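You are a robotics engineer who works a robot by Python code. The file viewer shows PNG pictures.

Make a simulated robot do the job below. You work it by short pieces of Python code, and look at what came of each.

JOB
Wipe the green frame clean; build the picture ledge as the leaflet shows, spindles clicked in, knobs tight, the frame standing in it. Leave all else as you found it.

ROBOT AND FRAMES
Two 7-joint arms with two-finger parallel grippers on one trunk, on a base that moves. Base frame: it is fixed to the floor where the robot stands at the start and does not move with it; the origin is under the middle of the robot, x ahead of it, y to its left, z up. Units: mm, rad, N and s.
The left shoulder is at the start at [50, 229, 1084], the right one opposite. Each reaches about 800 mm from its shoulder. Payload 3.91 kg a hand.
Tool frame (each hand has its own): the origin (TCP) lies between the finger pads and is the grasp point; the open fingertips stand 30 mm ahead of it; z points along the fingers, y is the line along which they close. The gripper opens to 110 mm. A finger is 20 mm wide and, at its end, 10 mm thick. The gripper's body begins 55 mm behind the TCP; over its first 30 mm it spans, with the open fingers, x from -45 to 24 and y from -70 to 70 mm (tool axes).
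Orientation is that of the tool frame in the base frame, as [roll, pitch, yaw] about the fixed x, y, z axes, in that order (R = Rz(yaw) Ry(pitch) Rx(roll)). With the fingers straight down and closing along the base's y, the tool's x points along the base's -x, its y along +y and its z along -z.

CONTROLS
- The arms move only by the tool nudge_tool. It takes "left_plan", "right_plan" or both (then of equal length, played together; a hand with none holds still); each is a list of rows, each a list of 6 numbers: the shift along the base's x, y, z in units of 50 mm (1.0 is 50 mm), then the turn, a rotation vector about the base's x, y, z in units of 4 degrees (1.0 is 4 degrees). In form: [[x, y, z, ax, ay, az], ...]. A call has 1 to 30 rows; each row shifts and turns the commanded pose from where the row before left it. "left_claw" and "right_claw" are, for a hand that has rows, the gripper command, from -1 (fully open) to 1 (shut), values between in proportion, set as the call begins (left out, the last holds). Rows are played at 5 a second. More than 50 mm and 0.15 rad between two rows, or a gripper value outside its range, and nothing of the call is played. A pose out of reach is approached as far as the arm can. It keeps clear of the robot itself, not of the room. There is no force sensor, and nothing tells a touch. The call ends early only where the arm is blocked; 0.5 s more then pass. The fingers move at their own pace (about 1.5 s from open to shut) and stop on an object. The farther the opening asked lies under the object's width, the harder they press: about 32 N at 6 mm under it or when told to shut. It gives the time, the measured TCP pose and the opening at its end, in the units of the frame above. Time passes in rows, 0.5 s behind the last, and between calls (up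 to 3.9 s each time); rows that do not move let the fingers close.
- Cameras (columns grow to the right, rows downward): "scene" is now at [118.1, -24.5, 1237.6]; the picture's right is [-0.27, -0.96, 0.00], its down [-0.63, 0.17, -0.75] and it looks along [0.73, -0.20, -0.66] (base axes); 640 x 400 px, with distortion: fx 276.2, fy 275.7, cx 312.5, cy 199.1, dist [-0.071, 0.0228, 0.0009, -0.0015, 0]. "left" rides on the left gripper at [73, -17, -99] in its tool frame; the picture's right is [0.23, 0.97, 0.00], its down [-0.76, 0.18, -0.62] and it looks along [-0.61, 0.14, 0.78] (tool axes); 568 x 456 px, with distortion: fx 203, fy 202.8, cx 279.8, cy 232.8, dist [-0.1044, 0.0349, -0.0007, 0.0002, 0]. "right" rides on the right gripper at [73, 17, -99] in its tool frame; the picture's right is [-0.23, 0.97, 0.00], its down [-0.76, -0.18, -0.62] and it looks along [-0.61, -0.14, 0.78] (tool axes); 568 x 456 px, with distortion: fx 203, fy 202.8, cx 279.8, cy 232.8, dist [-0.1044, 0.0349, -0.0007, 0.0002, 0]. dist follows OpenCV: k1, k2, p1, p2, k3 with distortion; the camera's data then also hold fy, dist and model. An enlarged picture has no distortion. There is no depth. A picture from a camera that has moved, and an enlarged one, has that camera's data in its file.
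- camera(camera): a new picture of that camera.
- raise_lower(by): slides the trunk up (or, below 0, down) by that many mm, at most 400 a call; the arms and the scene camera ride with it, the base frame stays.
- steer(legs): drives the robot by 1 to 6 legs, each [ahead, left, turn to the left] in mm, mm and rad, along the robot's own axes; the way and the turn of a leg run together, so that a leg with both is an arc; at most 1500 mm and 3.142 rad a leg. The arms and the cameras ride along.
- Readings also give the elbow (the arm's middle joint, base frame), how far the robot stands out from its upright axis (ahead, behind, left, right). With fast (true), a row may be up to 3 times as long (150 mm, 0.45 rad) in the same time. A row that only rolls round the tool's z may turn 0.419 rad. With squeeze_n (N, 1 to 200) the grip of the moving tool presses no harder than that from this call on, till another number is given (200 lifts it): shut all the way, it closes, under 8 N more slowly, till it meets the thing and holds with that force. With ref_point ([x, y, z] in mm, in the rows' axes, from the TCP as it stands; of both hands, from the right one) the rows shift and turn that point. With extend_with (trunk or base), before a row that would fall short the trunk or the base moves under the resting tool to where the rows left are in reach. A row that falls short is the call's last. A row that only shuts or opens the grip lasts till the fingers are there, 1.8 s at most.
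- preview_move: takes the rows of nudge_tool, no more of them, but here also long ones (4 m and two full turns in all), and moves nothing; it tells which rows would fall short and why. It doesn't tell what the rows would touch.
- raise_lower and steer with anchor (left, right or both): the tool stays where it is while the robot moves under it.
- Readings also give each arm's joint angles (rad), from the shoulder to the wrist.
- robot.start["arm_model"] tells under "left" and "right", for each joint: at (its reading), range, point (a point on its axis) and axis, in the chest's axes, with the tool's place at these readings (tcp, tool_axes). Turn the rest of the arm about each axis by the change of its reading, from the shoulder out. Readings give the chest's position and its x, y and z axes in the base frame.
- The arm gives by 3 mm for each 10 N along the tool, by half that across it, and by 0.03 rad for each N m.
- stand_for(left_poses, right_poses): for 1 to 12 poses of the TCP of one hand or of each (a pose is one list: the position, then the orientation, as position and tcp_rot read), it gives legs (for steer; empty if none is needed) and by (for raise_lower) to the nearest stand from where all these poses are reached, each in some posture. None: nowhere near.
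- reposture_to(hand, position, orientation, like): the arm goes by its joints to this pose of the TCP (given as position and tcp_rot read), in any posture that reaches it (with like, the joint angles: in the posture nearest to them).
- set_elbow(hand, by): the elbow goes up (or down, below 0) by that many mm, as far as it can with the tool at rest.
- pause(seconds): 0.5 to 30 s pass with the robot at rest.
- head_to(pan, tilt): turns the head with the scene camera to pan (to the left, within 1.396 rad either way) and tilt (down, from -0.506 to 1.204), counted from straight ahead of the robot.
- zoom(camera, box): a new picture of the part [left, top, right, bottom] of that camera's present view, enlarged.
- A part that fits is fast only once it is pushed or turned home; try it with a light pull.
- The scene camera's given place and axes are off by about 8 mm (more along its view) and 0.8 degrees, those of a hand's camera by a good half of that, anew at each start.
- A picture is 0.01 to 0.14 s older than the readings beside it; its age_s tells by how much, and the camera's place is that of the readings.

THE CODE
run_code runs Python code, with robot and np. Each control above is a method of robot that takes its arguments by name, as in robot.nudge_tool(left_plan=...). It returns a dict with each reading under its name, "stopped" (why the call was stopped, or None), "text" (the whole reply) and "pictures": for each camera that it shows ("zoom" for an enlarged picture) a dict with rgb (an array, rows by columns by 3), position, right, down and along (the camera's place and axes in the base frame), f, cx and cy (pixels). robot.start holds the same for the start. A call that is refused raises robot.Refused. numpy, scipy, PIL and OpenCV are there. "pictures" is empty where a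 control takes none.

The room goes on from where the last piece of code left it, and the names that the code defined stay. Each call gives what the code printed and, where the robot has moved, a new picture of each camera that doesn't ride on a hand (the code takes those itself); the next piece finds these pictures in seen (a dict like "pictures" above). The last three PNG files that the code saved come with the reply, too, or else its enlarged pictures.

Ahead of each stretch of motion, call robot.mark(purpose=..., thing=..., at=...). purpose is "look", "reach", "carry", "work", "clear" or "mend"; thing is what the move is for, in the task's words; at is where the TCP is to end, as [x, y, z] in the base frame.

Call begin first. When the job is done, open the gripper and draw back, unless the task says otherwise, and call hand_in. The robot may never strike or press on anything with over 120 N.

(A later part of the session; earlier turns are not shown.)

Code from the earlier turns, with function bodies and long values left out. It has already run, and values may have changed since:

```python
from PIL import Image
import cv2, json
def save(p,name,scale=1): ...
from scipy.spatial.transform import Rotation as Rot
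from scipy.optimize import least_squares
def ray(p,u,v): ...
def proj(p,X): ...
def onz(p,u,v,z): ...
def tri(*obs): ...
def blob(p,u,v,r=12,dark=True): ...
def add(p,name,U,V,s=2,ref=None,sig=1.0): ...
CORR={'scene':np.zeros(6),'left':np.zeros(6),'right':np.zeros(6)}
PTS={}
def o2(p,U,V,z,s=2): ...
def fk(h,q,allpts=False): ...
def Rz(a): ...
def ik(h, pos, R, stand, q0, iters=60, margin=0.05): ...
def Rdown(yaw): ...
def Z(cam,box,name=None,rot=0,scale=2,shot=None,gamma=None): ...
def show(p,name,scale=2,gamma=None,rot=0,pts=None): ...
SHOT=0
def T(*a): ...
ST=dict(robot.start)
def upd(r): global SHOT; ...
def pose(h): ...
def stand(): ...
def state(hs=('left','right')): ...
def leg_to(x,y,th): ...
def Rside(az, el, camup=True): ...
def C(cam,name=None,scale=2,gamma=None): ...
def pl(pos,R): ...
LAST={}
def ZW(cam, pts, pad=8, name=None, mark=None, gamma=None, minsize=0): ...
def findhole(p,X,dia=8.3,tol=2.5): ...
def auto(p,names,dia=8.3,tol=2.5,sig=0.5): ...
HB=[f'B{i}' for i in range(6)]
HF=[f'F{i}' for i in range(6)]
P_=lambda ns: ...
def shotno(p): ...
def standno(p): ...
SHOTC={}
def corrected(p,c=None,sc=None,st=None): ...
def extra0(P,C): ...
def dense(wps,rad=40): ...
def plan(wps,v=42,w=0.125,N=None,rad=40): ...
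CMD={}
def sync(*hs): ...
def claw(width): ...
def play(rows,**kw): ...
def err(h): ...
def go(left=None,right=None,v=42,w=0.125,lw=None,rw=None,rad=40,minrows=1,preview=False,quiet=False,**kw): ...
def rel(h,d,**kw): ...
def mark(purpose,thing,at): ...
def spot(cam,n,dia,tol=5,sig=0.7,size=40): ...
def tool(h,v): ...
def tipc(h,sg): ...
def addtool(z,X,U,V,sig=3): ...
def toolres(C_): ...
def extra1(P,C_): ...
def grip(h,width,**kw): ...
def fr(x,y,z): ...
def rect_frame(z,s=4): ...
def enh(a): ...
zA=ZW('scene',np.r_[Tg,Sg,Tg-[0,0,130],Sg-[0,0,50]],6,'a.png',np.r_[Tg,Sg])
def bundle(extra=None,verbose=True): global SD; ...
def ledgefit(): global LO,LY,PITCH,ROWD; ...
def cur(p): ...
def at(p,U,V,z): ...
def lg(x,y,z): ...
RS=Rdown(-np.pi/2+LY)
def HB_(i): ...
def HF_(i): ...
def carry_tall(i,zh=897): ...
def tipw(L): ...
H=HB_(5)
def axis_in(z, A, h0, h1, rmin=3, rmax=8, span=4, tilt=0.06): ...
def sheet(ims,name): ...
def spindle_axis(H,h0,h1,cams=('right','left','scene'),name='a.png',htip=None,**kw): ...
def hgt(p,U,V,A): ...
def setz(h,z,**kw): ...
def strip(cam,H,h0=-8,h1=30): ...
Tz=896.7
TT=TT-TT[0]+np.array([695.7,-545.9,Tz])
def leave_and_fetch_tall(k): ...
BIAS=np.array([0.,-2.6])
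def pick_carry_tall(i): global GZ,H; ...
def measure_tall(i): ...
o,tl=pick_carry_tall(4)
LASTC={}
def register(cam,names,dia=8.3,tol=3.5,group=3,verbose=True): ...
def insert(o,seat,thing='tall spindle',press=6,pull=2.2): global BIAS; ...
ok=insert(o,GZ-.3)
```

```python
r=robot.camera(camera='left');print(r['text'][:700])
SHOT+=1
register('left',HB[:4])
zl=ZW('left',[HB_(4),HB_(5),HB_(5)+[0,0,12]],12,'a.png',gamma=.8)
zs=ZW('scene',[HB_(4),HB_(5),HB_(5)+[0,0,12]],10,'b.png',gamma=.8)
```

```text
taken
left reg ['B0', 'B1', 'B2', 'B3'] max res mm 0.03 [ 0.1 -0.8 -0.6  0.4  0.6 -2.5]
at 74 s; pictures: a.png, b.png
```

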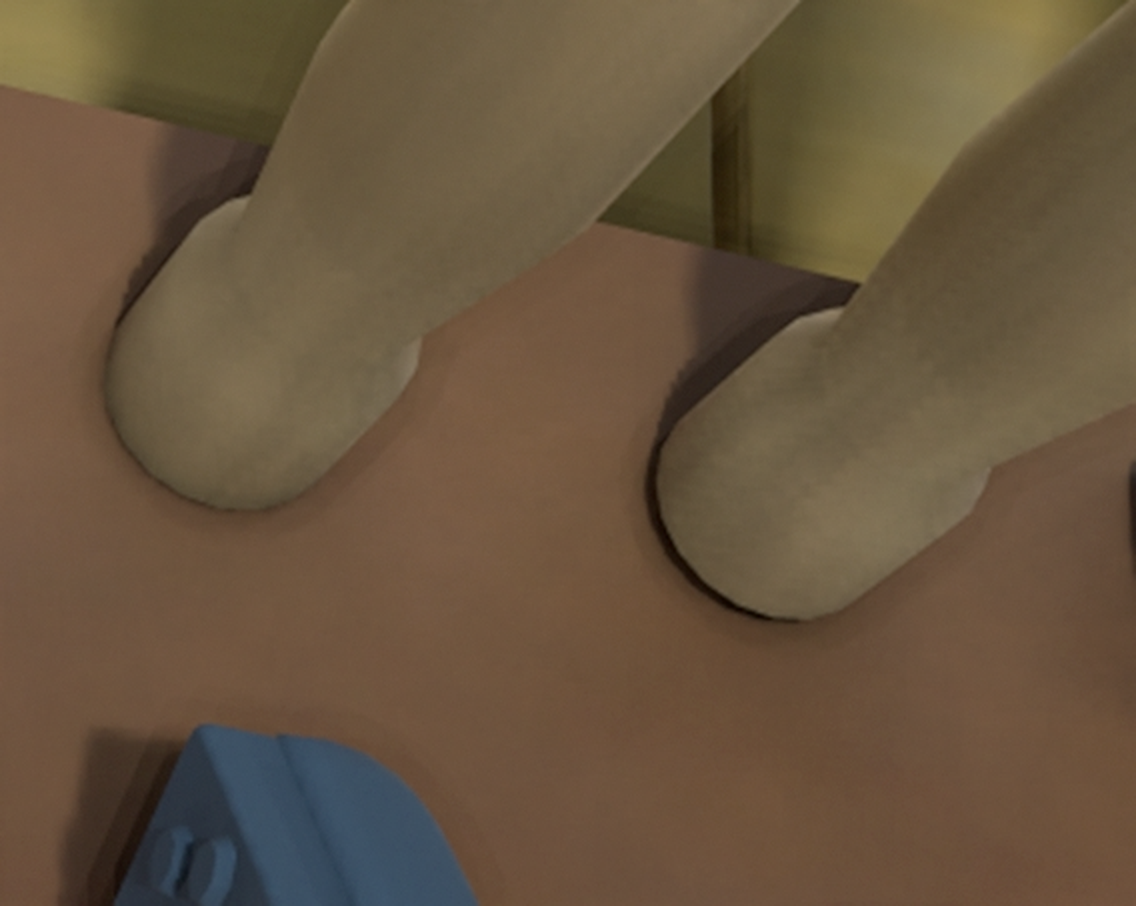

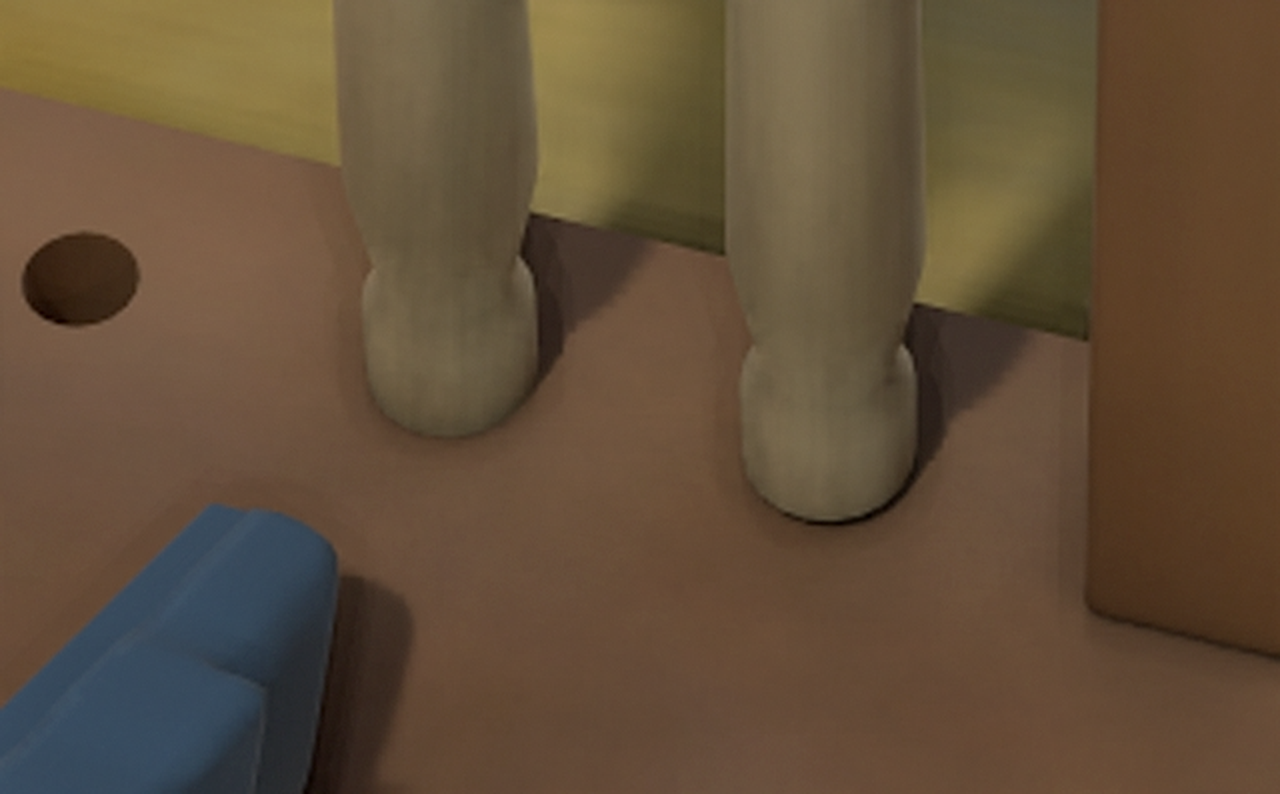

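```python
setz('right',871,v=6)
mark('clear','tall spindle',CMD['right'][0]);grip('right',28)
register('left',HB[:4]);a1=strip('left',HB_(4));a2=strip('left',HB_(5))
H=HB_(5);p=np.r_[H[:2]+[-0.8,-3.0],873.5]
mark('mend','tall spindle (press it home again)',p)
go(right=[(p,None)],v=15);grip('right',0);z0=ST['right_position'][2];e=err('right')[2]
setz('right',z0-e-8.5,v=5)
register('left',HB[:4]);a3=strip('left',HB_(5))
sheet([a1,a2,a3],'a.png')
```

```text
right N 2 [685.9, 75.7, 874.1] err [-0.48  1.49  3.1   1.88 -1.73  3.84] w 11.3
right w 28.2 err [ 0.52  1.59 -0.2   1.88 -1.73  3.84]
left reg ['B0', 'B1', 'B2', 'B3'] max res mm 0.03 [ 0.1 -0.9 -0.6  0.4  0.7 -2.6]
right N 4 [685.3, 46.1, 874.9] err [ 0.99  1.69  1.4   3.88 -1.87  3.84] w 28.2
right w 11.2 err [-0.51  0.19  1.6   3.74 -3.86  3.84]
right N 4 [683.7, 45.9, 873.0] err [-0.61  1.49  8.    3.74 -3.86  2.84] w 11.2
left reg ['B0', 'B1', 'B2', 'B3'] max res mm 0.03 [-0.3 -1.6 -0.1  0.4  0.6 -2.6]
at 79 s; pictures: scene, a.png
```

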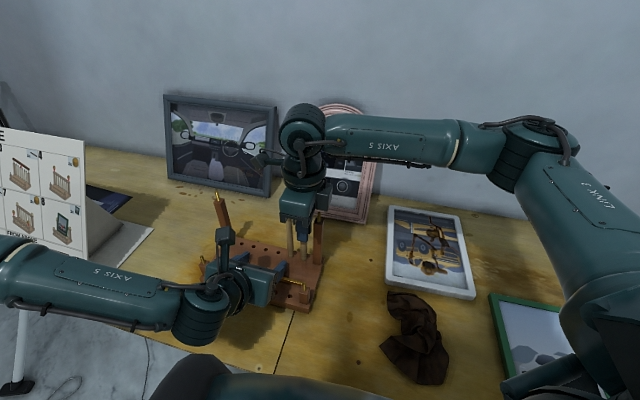

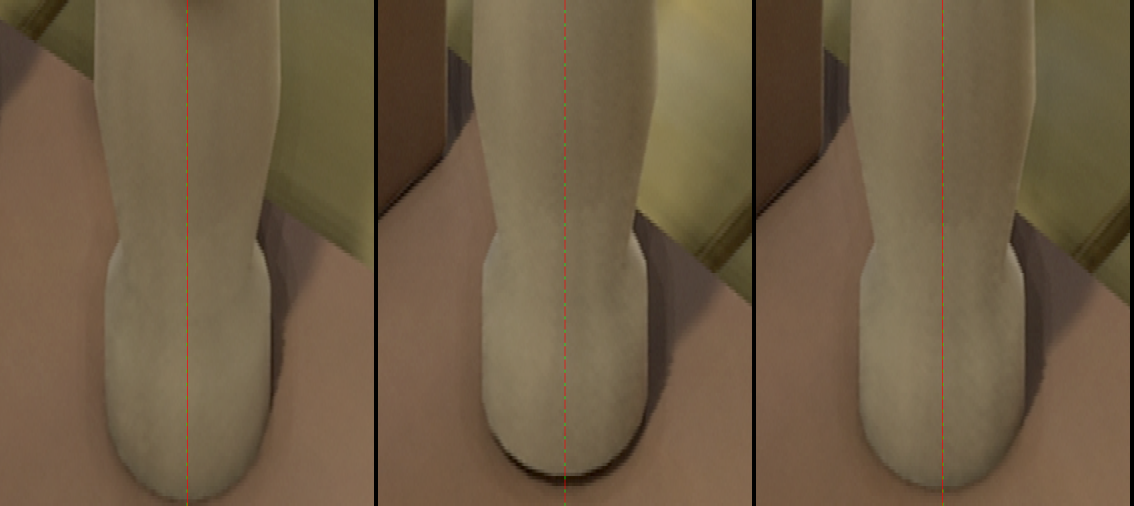

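```python
EZ=1.1
setz('right',873.2-EZ+1.7,v=6)
register('left',HB[:4]);a1=strip('left',HB_(5))
setz('right',873.2-EZ-1,v=6)
leave_and_fetch_tall(2)
register('left',HB[:4]);sheet([a1,strip('left',HB_(5)),strip('left',HB_(4))],'b.png')
```

```text
right N 3 [683.8, 46.1, 873.0] err [-0.51  1.69 -0.8  -0.25 -3.58  2.85] w 11.2
left reg ['B0', 'B1', 'B2', 'B3'] max res mm 0.02 [ 0.1  0.5 -0.7  0.   0.6 -1.8]
right N 1 [683.7, 46.2, 873.0] err [-0.61  1.79  1.9  -0.25 -3.58  2.85] w 11.2
right w 32.1 err [-1.21  2.29  0.7  -0.25 -3.58  2.85]
right N 21 [690.0, -621.8, 877.4] err [-0.84 -0.49  2.4   1.74 -3.72  2.84] w 32.1
left reg ['B0', 'B1', 'B2', 'B3'] max res mm 0.03 [ 0.1  0.4 -0.7  0.   0.6 -1.9]
at 85 s; pictures: scene, a.png, b.png
```

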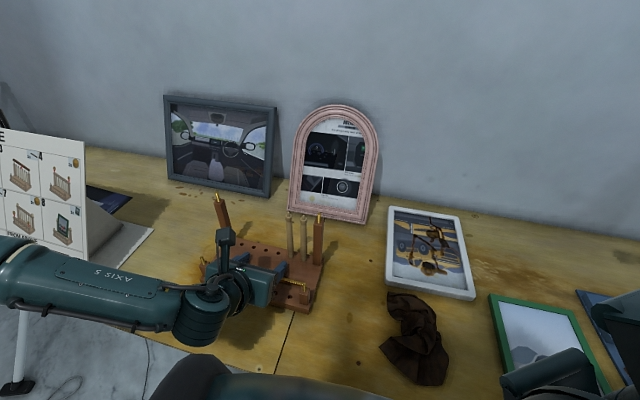

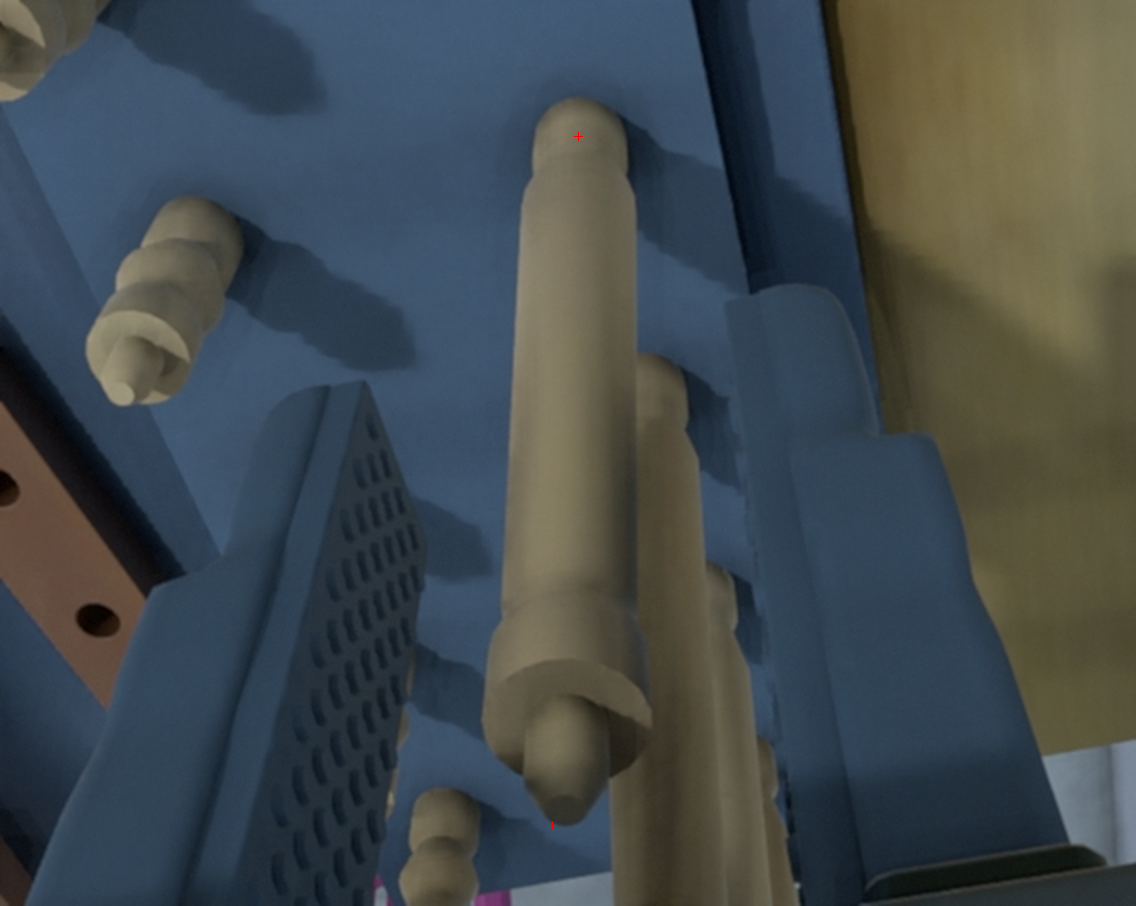

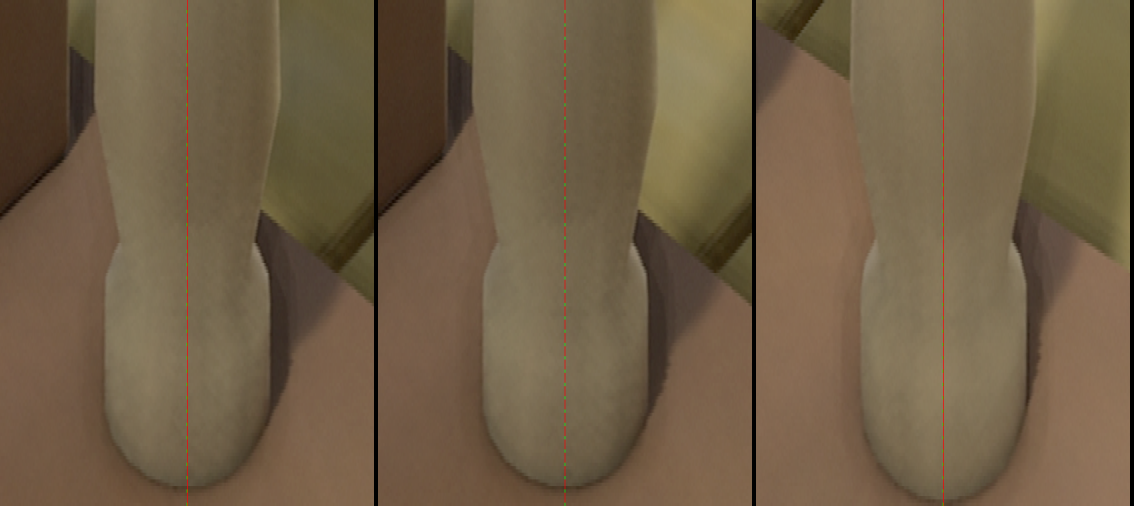

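```python
def pick_carry_tall(i):
    global GZ,H
    grip('right',0);GZ=CMD['right'][0][2];zh=GZ+15
    p=CMD['right'][0];y=(2.5-i)*PITCH;H=HB_(i);a=H[:2]+BIAS
    mark('carry','tall spindle',[a[0],a[1],zh])
    go(right=[([p[0],p[1],p[2]+48],None,20),(lg(90,-190,925-LO[2]),RS,60),(lg(90,y,915-LO[2]),RS,22),([a[0],a[1],zh+14],RS,8),([a[0],a[1],zh],RS)],v=44)
    return measure_tall(i)
def gap(cam,A,hmax=25,rad=6.25,show_=None):
    # height of the spindle's bottom shoulder over A, from the rim of the collar in the picture
    z=ZW(cam,[A+[dx,dy,h] for dx in(-10,10) for dy in (-10,10) for h in (-3,hmax+5)],1,minsize=36)
    q=corrected(z);d=q['position']-A;a0=np.arctan2(d[1],d[0]);th=a0+np.linspace(-1.0,1.0,41)
    lab=cv2.cvtColor(z['rgb'].astype(np.float32)/255,cv2.COLOR_RGB2Lab);lab=cv2.GaussianBlur(lab,(0,0),1)
    hs=np.arange(-3,hmax,.05)
    Pw=A+np.stack([np.cos(th)*rad+0*hs[:,None],np.sin(th)*rad+0*hs[:,None],hs[:,None]+0*th],-1)
    uv=proj(q,Pw.reshape(-1,3)).astype(np.float32).reshape(len(hs),len(th),2)
    im=cv2.remap(lab,uv[...,0],uv[...,1],cv2.INTER_LINEAR);g=np.gradient(im[...,0],axis=0)
    sc=np.clip(g,0,None).__pow__(.5).mean(1);k=sc.argmax()
    return round(float(hs[k]),2)
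print('flush refs',gap('left',HB_(5),6),gap('left',HB_(4),6))
o,tl=pick_carry_tall(3)
print('shoulder',gap('left',H+[o[0],o[1],0]),gap('scene',H+[o[0],o[1],0]),'cmd',CMD['right'][0])
```

```text
flush refs 0.35 0.4
right w 11.1 err [-0.34 -0.29  2.7  -0.03 -0.41  2.85]
right N 21 [689.0, 103.9, 891.8] err [ 0.26  1.49  1.8  -0.03 -0.41  2.85] w 11.1
left reg ['B0', 'B1', 'B2'] max res mm 0.03 [ 0.1  0.4 -0.6  0.1  0.3 -1.3]
right reg ['B2', 'B1', 'B0', 'F4', 'F3', 'F2', 'F0'] max res mm 0.24 [-0.1 -3.  -1.1  1.2  0.8 -0.3]
scene reg ['B0', 'B1', 'B2', 'F5'] max res mm 0.04 [ 0.7 -0.4 -0.   0.1 -1.4 -2.5]
   right n [ 0.94 -0.34] off at tip 0.10 tilt 0.000 score 0.98
   left n [0.4  0.92] off at tip 0.35 tilt 0.000 score 0.99
   scene n [-0.37  0.93] off at tip 0.20 tilt 0.000 score 0.99
offset [0.21 0.29] tilt [0. 0.] res [-0.0, 0.0, -0.01]
shoulder 15.45 15.75 cmd [688.74 102.41 890.  ]
at 91 s; pictures: scene, a.png
```

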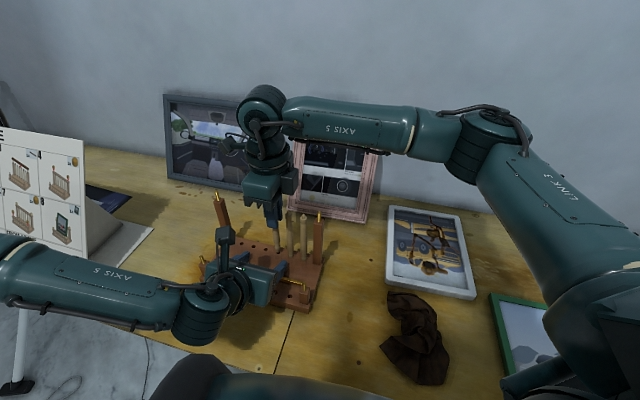

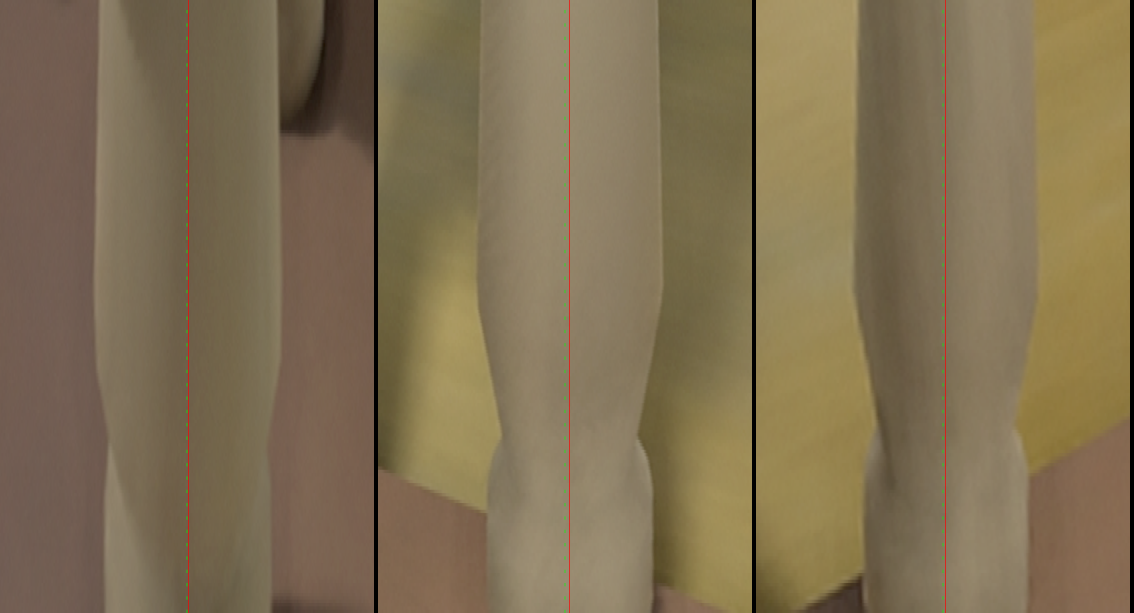

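```python
def gapnow(A,names):
    register('left',names,verbose=False);return gap('left',A,8)-.37
p0=CMD['right'][0]+[-o[0],-o[1],0];mark('work','tall spindle (click it in)',[p0[0],p0[1],875])
go(right=[(p0+[0,0,-1.5],None,1),([p0[0],p0[1],876.2],None)],v=4);print('gap',gapnow(H,HB[:3]))
for z in (874,871.5,867.5,877):
    setz('right',z,v=5);print('cmd',z,'gap',gapnow(H,HB[:3]))
```

```text
right N 6 [689.0, 102.9, 878.0] err [0.47 0.79 1.8  0.04 0.59 2.85] w 11.1
gap 1.4300000000000002
right N 1 [689.0, 104.7, 876.0] err [ 0.47  2.59  2.   -1.11 -1.52  2.85] w 11.1
cmd 874 gap -0.020000000000000018
right N 1 [688.8, 104.5, 876.0] err [ 0.27  2.39  4.5  -0.25 -3.58  1.85] w 11.1
cmd 871.5 gap -0.020000000000000018
right N 2 [688.8, 104.5, 876.0] err [ 0.27  2.39  8.5  -0.25 -3.58  1.85] w 11.1
cmd 867.5 gap -0.020000000000000018
right N 4 [688.9, 104.5, 876.0] err [ 0.37  2.39 -1.   -0.25 -3.58  1.85] w 11.1
cmd 877 gap -0.020000000000000018
at 95 s; pictures: scene, 305_zoom.png, 308_zoom.png, 309_zoom.png
```

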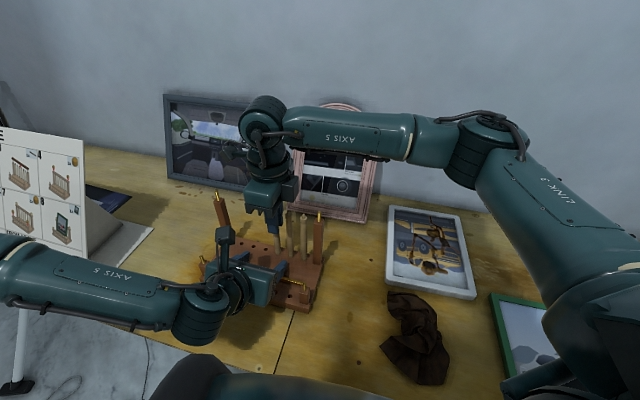

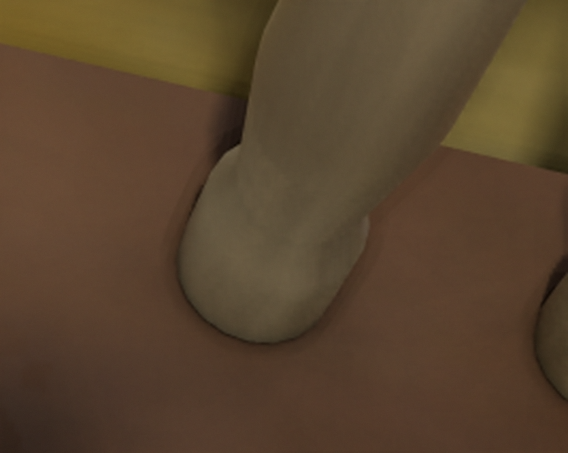

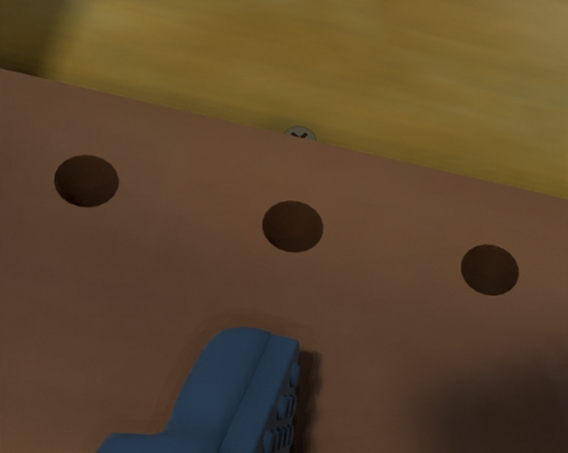

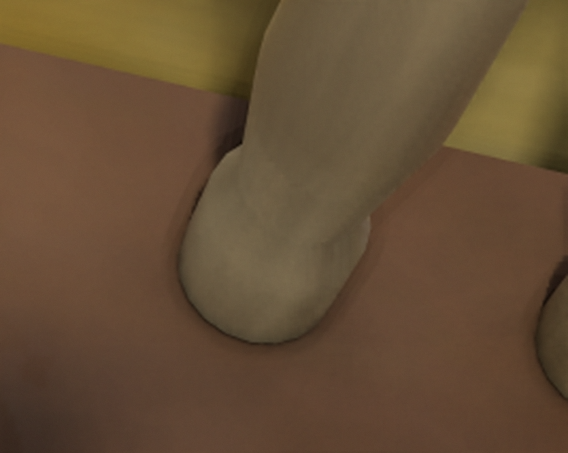

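```python
def blank(): Image.fromarray(np.zeros((8,8,3),np.uint8)).save('z.png')
setz('right',874.3,v=6);BIAS=p0[:2]-H[:2];print(BIAS)
mark('clear','tall spindle',CMD['right'][0]);grip('right',28)
H=HB_(4);p=np.r_[H[:2]+[BIAS[0],BIAS[1]],874.3]
mark('work','tall spindle (light pull)',p)
go(right=[(p,None)],v=15);grip('right',0)
setz('right',875.7,v=5);print('gaps',gapnow(HB_(4),HB[:3]),gapnow(HB_(3),HB[:3]))
setz('right',873.6,v=5)
leave_and_fetch_tall(3)
print('gaps',[gapnow(HB_(i),HB[:3]) for i in (5,4,3)])
```

```text
right N 1 [688.8, 104.4, 876.0] err [ 0.27  2.29  1.7   0.74 -3.65  1.84] w 11.1
[-0.68 -2.38]
right w 28.1 err [ 0.27  1.69  1.7   0.74 -3.65  1.84]
right N 4 [687.7, 75.4, 874.7] err [ 1.22  1.82  0.4   0.74 -3.66 -0.16] w 28.1
right w 11.4 err [ 1.12  1.72  0.8   0.74 -3.66 -0.16]
right N 1 [687.6, 75.3, 875.1] err [ 1.12  1.72 -0.6   0.6  -5.65 -0.16] w 11.4
gaps -0.020000000000000018 -0.020000000000000018
right N 1 [687.6, 75.2, 875.1] err [ 1.12  1.62  1.5   0.74 -3.66 -0.16] w 11.4
right w 32.1 err [-0.08  0.22 -0.1   0.6  -5.65  1.84]
right N 22 [690.4, -658.1, 874.1] err [ 1.64  1.08 -0.9   4.73 -3.94 -0.16] w 32.1
gaps [-0.16999999999999998, -0.07, -0.020000000000000018]
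at 105 s; pictures: scene, a.png
```

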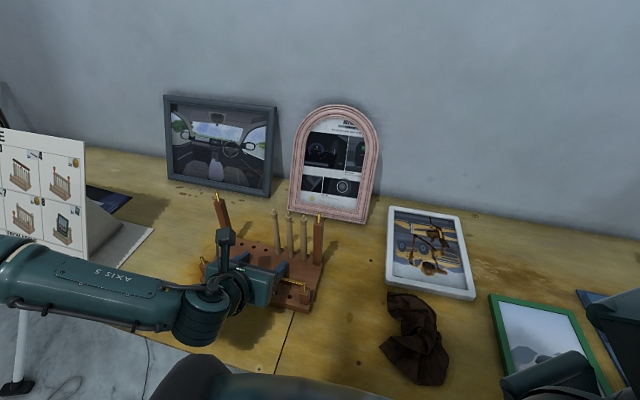

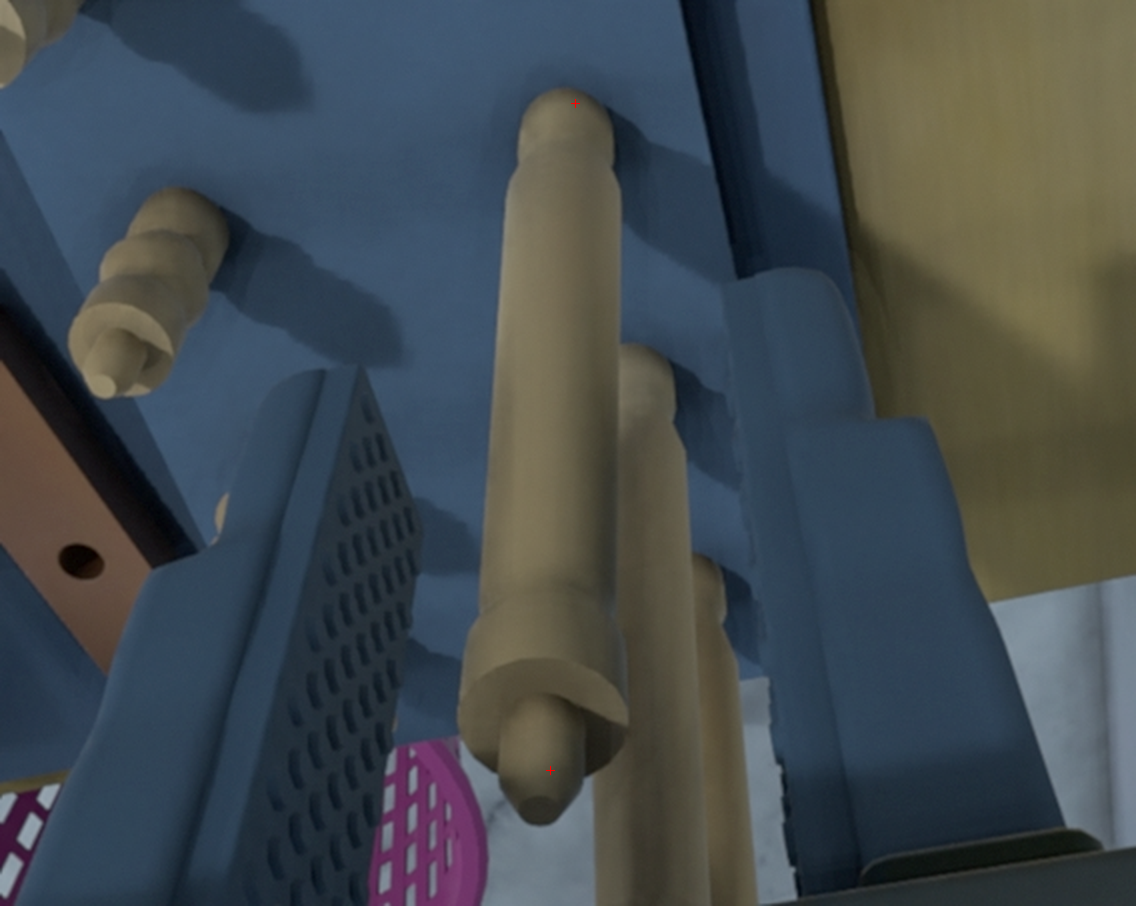

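```python
def keeppose(cam):
    if cam not in LAST or LAST[cam]['shot']!=cam+str(SHOT): LAST[cam]=C(cam)
    q=corrected(LAST[cam]);return q['position'].copy(),np.c_[q['right'],q['down'],q['along']]
def usepose(cam,PR):
    if cam not in LAST or LAST[cam]['shot']!=cam+str(SHOT): LAST[cam]=C(cam)
    p=LAST[cam];corrected(p);Rm=p['_R']
    SHOTC[p['shot']]=np.r_[Rm.T@(PR[0]-p['position']),Rot.from_matrix(Rm.T@PR[1]).as_rotvec()]-CORR[cam]
LPOSE=keeppose('left')
def measure_tall(i):
    free=HB[:i]
    usepose('left',LPOSE)
    register('right',free[::-1]+HF[::-1]);register('scene',free+HF[4:]+HF[:1])
    if free:
        z=ZW('left',P_(free),14,minsize=40);f=findhole(z,PTS['B0']);print('left check px',None if f is None else np.array(f)-proj(corrected(z),PTS['B0'])[0])
    return spindle_axis(HB_(i),14,60,htip=5)
def insert(o,sh,thing='tall spindle',gapf=None,press=6,pull=1.4):
    global BIAS
    p0=CMD['right'][0]+[-o[0],-o[1],0];seat=p0[2]-sh
    mark('work',thing+' (click it in)',[p0[0],p0[1],seat])
    go(right=[(p0+[0,0,-1.5],None,1),([p0[0],p0[1],seat-press],None)],v=4.5);g1=gapf()
    if g1>0.4 or ST['right_position'][2]>seat+5: print('NOT HOME',g1);return False
    setz('right',seat+pull,v=6);g2=gapf()
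    BIAS=BIAS*.4+.6*(p0[:2]-H[:2]);print('seat',round(seat,1),'gap pressed %.2f pulled %.2f'%(g1,g2))
    if g2>0.3: return False
    setz('right',seat-.5,v=6,quiet=True);return True
def gapL(A): usepose('left',LPOSE);return gap('left',A,10)-.37
def do_tall(i):
    o,tl=pick_carry_tall(i);sh=gap('left',H+[o[0],o[1],0])-.37;print('shoulder',sh)
    if np.hypot(*o)>3 or np.hypot(*tl)>.02 or abs(sh-15)>2: print('CHECK');return False
    return insert(o,sh,gapf=lambda:gapL(H))
ok=do_tall(2);print(ok)
if ok: leave_and_fetch_tall(4);print('gaps',[round(gapL(HB_(i)),2) for i in (5,4,3,2)])
```

```text
right w 10.9 err [ 0.94  2.38  0.7   2.04  0.45 -0.15]
right N 23 [690.2, 132.4, 890.9] err [-0.37  1.75  0.9   2.04  0.45 -0.15] w 10.9
right reg ['B1', 'B0', 'F4', 'F3', 'F2', 'F0'] max res mm 0.05 [ 0.5 -2.1 -1.1  2.9  0.   0.6]
scene reg ['B0', 'B1', 'F5'] max res mm 0.02 [ 0.5 -0.5 -0.1  0.1 -0.9 -3.3]
left check px [ 0.42 -0.2 ]
   right n [ 0.94 -0.34] off at tip -0.35 tilt 0.000 score 0.98
   left n [0.13 0.99] off at tip -0.85 tilt 0.000 score 0.97
   scene n [-0.43  0.9 ] off at tip -0.41 tilt 0.002 score 0.99
offset [-0.65 -0.77] tilt [-0.13  0.32] res [-0.0, 0.0, -0.0]
shoulder 14.38
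right N 7 [690.5, 132.8, 875.1] err [-0.72  1.37  5.48  2.04  0.45  0.85] w 10.9
NOT HOME 0.7300000000000001
False
at 113 s; pictures: scene, a.png
```

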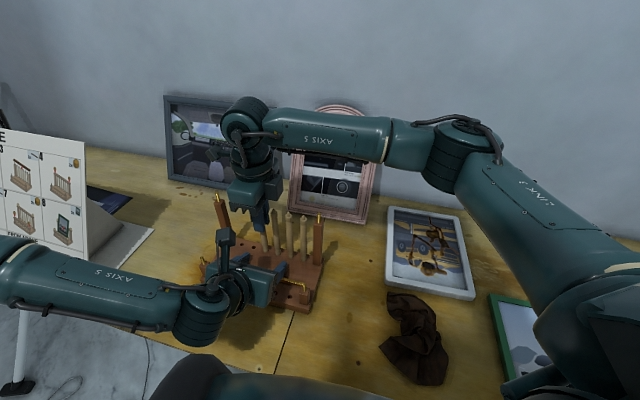

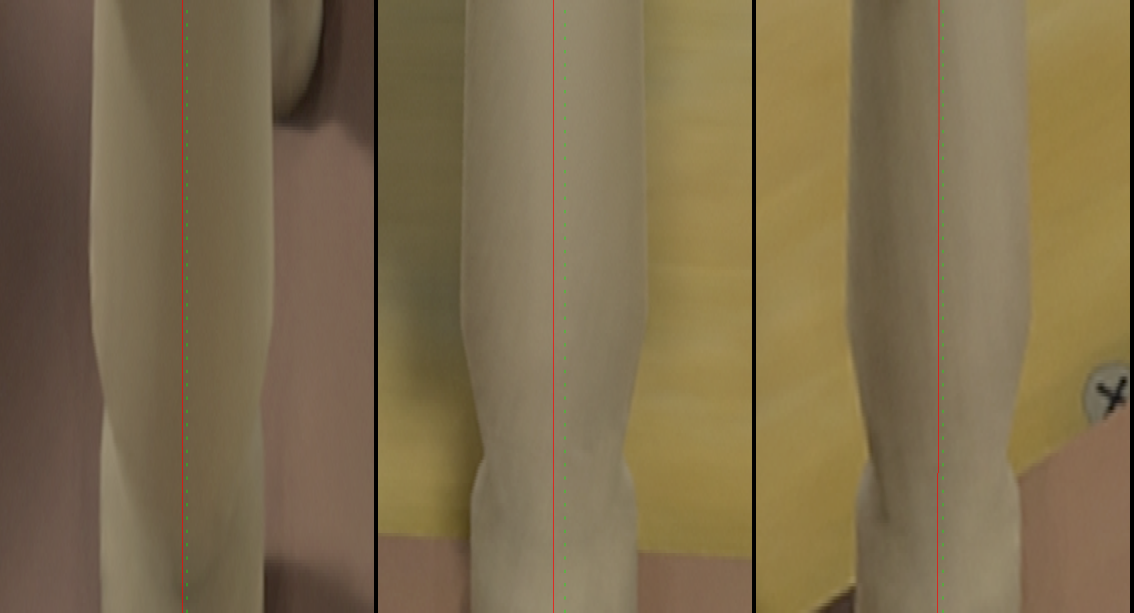

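```python
print([gapL(HB_(i)) for i in (5,4,3,2)])
register('left',HB[:2]);print([gap('left',HB_(i),8)-.37 for i in (5,4,3,2)])
sheet([strip('left',HB_(2)),strip('left',HB_(3))],'a.png')
```

```text
[0.18000000000000005, 0.38, 0.63, 0.7300000000000001]
left reg ['B0', 'B1'] max res mm 0.03 [ 0.1  0.5 -0.9 -0.   0.1 -0.6]
[-0.12, -0.020000000000000018, 0.030000000000000027, 0.08000000000000002]
at 113 s; pictures: a.png
```

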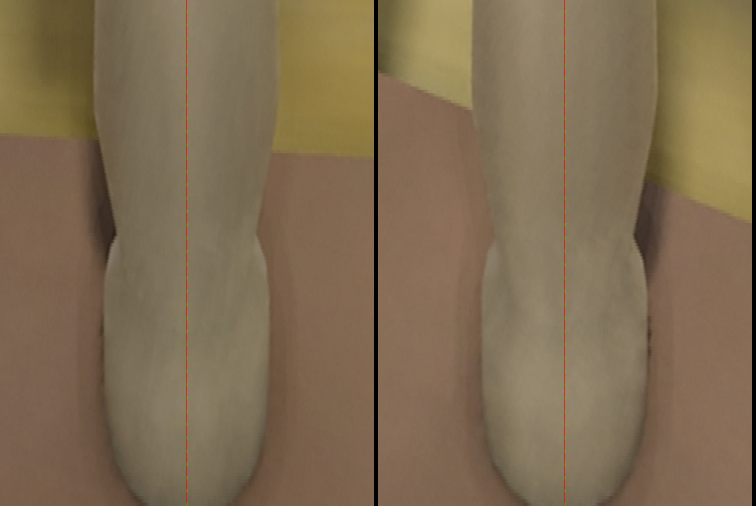

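```python
def gapT(i):
    if i>0: register('left',HB[:i],verbose=False)
    else: usepose('left',LPOSE)
    return gap('left',HB_(i),10)-gap('left',HB_(i+1),10)
seat=875.6
setz('right',seat+1.4,v=6);g=gapT(2);print('pulled gap',g)
assert g<.3
setz('right',seat-.5,v=6)
leave_and_fetch_tall(4);print(gapT(2));LPOSE=keeppose('left')
```

```text
right N 3 [690.6, 132.8, 875.1] err [-0.62  1.37 -1.9   2.18  2.44  0.85] w 10.9
pulled gap 0.0
right N 1 [690.7, 132.7, 875.1] err [-0.52  1.27  0.    2.18  2.44  0.85] w 10.9
right w 31.9 err [ 0.78  1.27 -0.8   4.17  2.3   0.85]
right N 24 [686.2, -695.2, 874.9] err [-0.2   1.99 -0.1   4.17  2.3   0.85] w 31.9
0.0
at 120 s; pictures: scene, a.png
```

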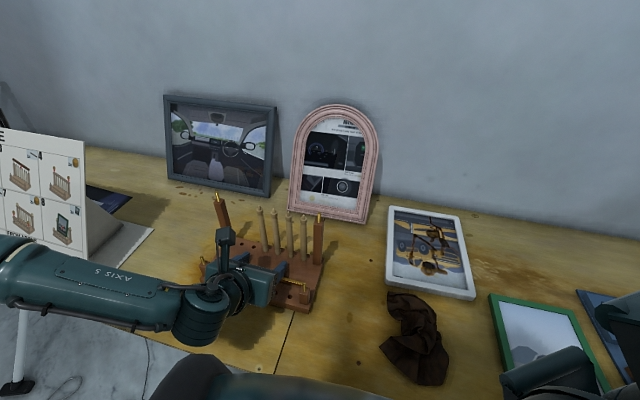

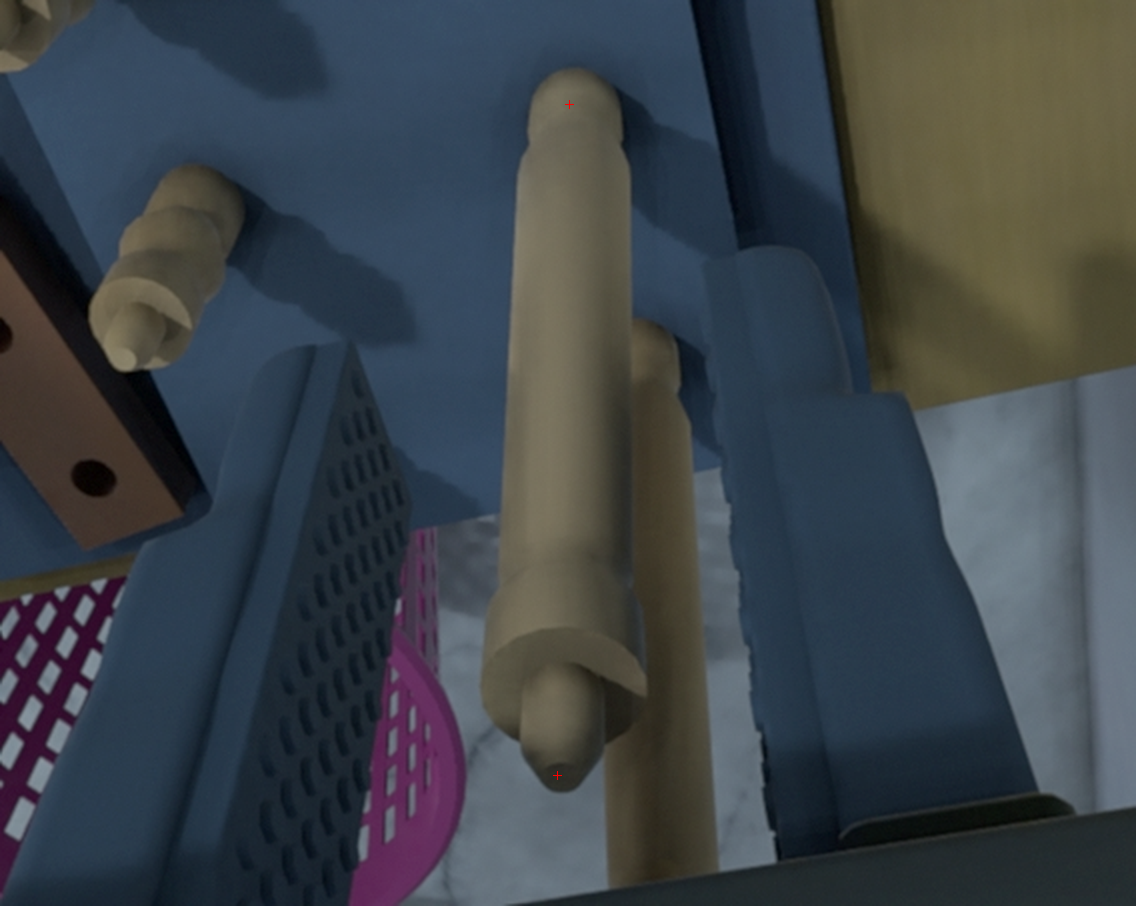

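```python
def measure_tall(i):
    global INHAND
    free=HB[:i]
    usepose('left',LPOSE)
    if free: register('left',free)
    register('right',free[::-1]+HF[::-1]);register('scene',free+HF[4:]+HF[:1])
    o,tl=spindle_axis(HB_(i),14,60,htip=5)
    cp,cR=keeppose('right')
    if i>0: INHAND=cR.T@(HB_(i)+[o[0],o[1],5]-cp)
    else: print('from in-hand',cp+cR@INHAND-HB_(i))
    return o,tl
def do_tall(i):
    o,tl=pick_carry_tall(i);sh=gap('left',H+[o[0],o[1],0])-gap('left',HB_(i+1),6);print('shoulder',sh)
    if np.hypot(*o)>3 or np.hypot(*tl)>.02 or abs(sh-15)>2: print('CHECK');return False
    return insert(o,sh,gapf=lambda:gapT(i))
BIAS=np.array([-.3,-1.9])
ok=do_tall(1);print(ok)
if ok:
    LPOSE=keeppose('left');leave_and_fetch_tall(5);print(gapT(1));LPOSE=keeppose('left');state(['right'])
```

```text
right w 11.5 err [-0.2   1.59  0.5   4.03  0.31  0.85]
right N 24 [691.8, 159.8, 889.8] err [-1.2   0.13 -0.2   4.18  2.3  -0.15] w 11.4
left reg ['B0'] max res mm 0.00 [-0.2  0.3  0.  -0.1 -0.  -0. ]
right reg ['B0', 'F4', 'F3', 'F2', 'F1', 'F0'] max res mm 0.75 [-1.3 -2.3 -1.5  0.1  1.5 -2.5]
scene reg ['B0', 'F5'] max res mm 0.02 [ 0.6 -0.6 -0.1  0.2 -1.  -3. ]
   right n [ 0.94 -0.34] off at tip -0.80 tilt 0.000 score 0.99
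   left n [-0.16  0.99] off at tip 0.45 tilt 0.000 score 0.99
   scene n [-0.49  0.87] off at tip 0.59 tilt 0.002 score 0.99
offset [-0.73  0.33] tilt [-0.06  0.31] res [0.01, -0.01, 0.05]
shoulder 14.95
right N 7 [693.3, 158.4, 874.7] err [-0.43 -0.94  5.65  4.17  2.3   0.85] w 11.4
right N 3 [693.0, 158.3, 874.7] err [-0.73 -1.04 -1.75  4.03  0.3  -0.15] w 11.4
seat 875.0 gap pressed 0.10 pulled 0.10
True
right w 32.2 err [-0.43 -1.14 -0.15  5.87 -2.02 -1.16]
right N 26 [684.6, -732.8, 874.7] err [ 0.2   2.15 -0.3   0.03  0.41  0.85] w 32.2
0.15000000000000002
right [684.6, -732.8, 874.7] [3.142, 0.0, 1.5] w 32.2 q [1.508, 1.862, -1.634, 0.747, -1.468, 1.501, -2.15] el [459.2, -533.5, 1085.4]
t 136.7 chest [235.7, -52.2, 1079.5] [235.7, -48.7, 0.469]
at 137 s; pictures: scene, a.png
```

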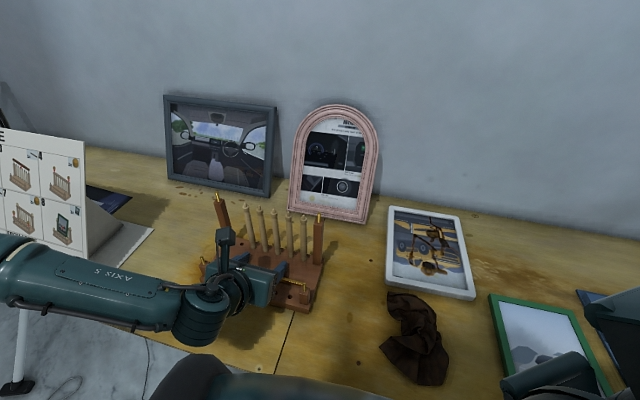

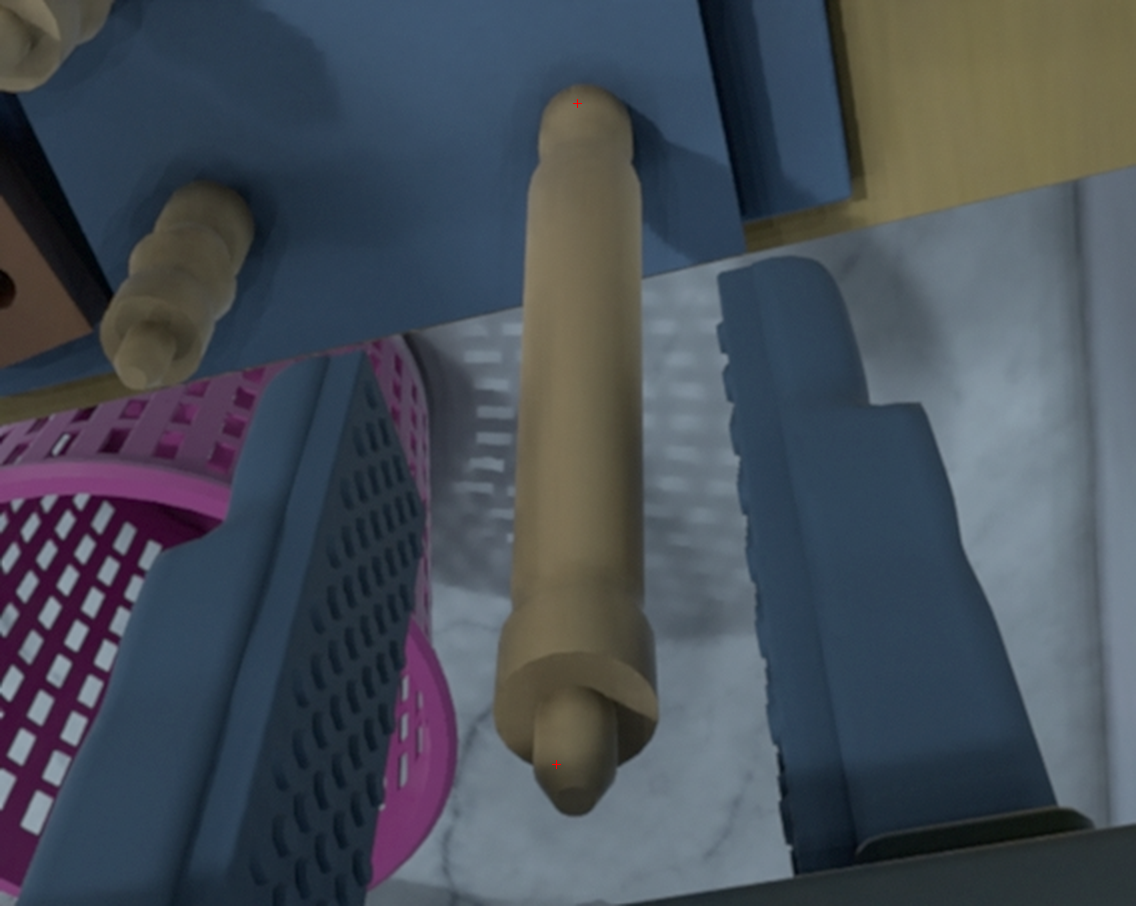

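```python
o,tl=pick_carry_tall(0);sh=gap('left',H+[o[0],o[1],0])-gap('left',HB_(1),6);print('shoulder',sh)
ZW('left',[H,H+[0,0,25]],20,'b.png',[H],gamma=.8,minsize=60);state(['right'])
```

```text
right w 11.2 err [ 0.3   2.05 -0.2  -0.32 -4.58  2.85]
right N 26 [694.5, 190.3, 888.6] err [-0.99  2.29 -1.4  -0.26 -3.58  0.85] w 11.1
right reg ['F3', 'F1', 'F0'] max res mm 1.46 [ 0.6 -2.1 -1.4  0.6  1.2 -1.1]
scene reg ['F5'] max res mm 0.00 [ 0.4 -0.3  0.1  0.3  0.4 -0.1]
   right n [ 0.94 -0.33] off at tip 1.04 tilt 0.052 score 0.79
   left n [-0.4   0.92] off at tip 0.10 tilt 0.000 score 0.97
   scene n [-0.53  0.84] off at tip -0.46 tilt 0.002 score 0.87
offset [1.35 0.63] tilt [65.7  31.26] res [0.01, -0.06, 0.28]
from in-hand [0.15 1.4  4.66]
shoulder 11.7
right [694.5, 190.3, 888.6] [3.138, 0.0, 1.5] w 11.1 q [1.513, 0.119, -1.489, 1.197, -1.653, 1.62, 0.045] el [666.0, -109.3, 1065.0]
t 143.0 chest [235.3, -52.3, 1081.2] [235.7, -48.7, 0.469]
at 143 s; pictures: scene, a.png, b.png
```

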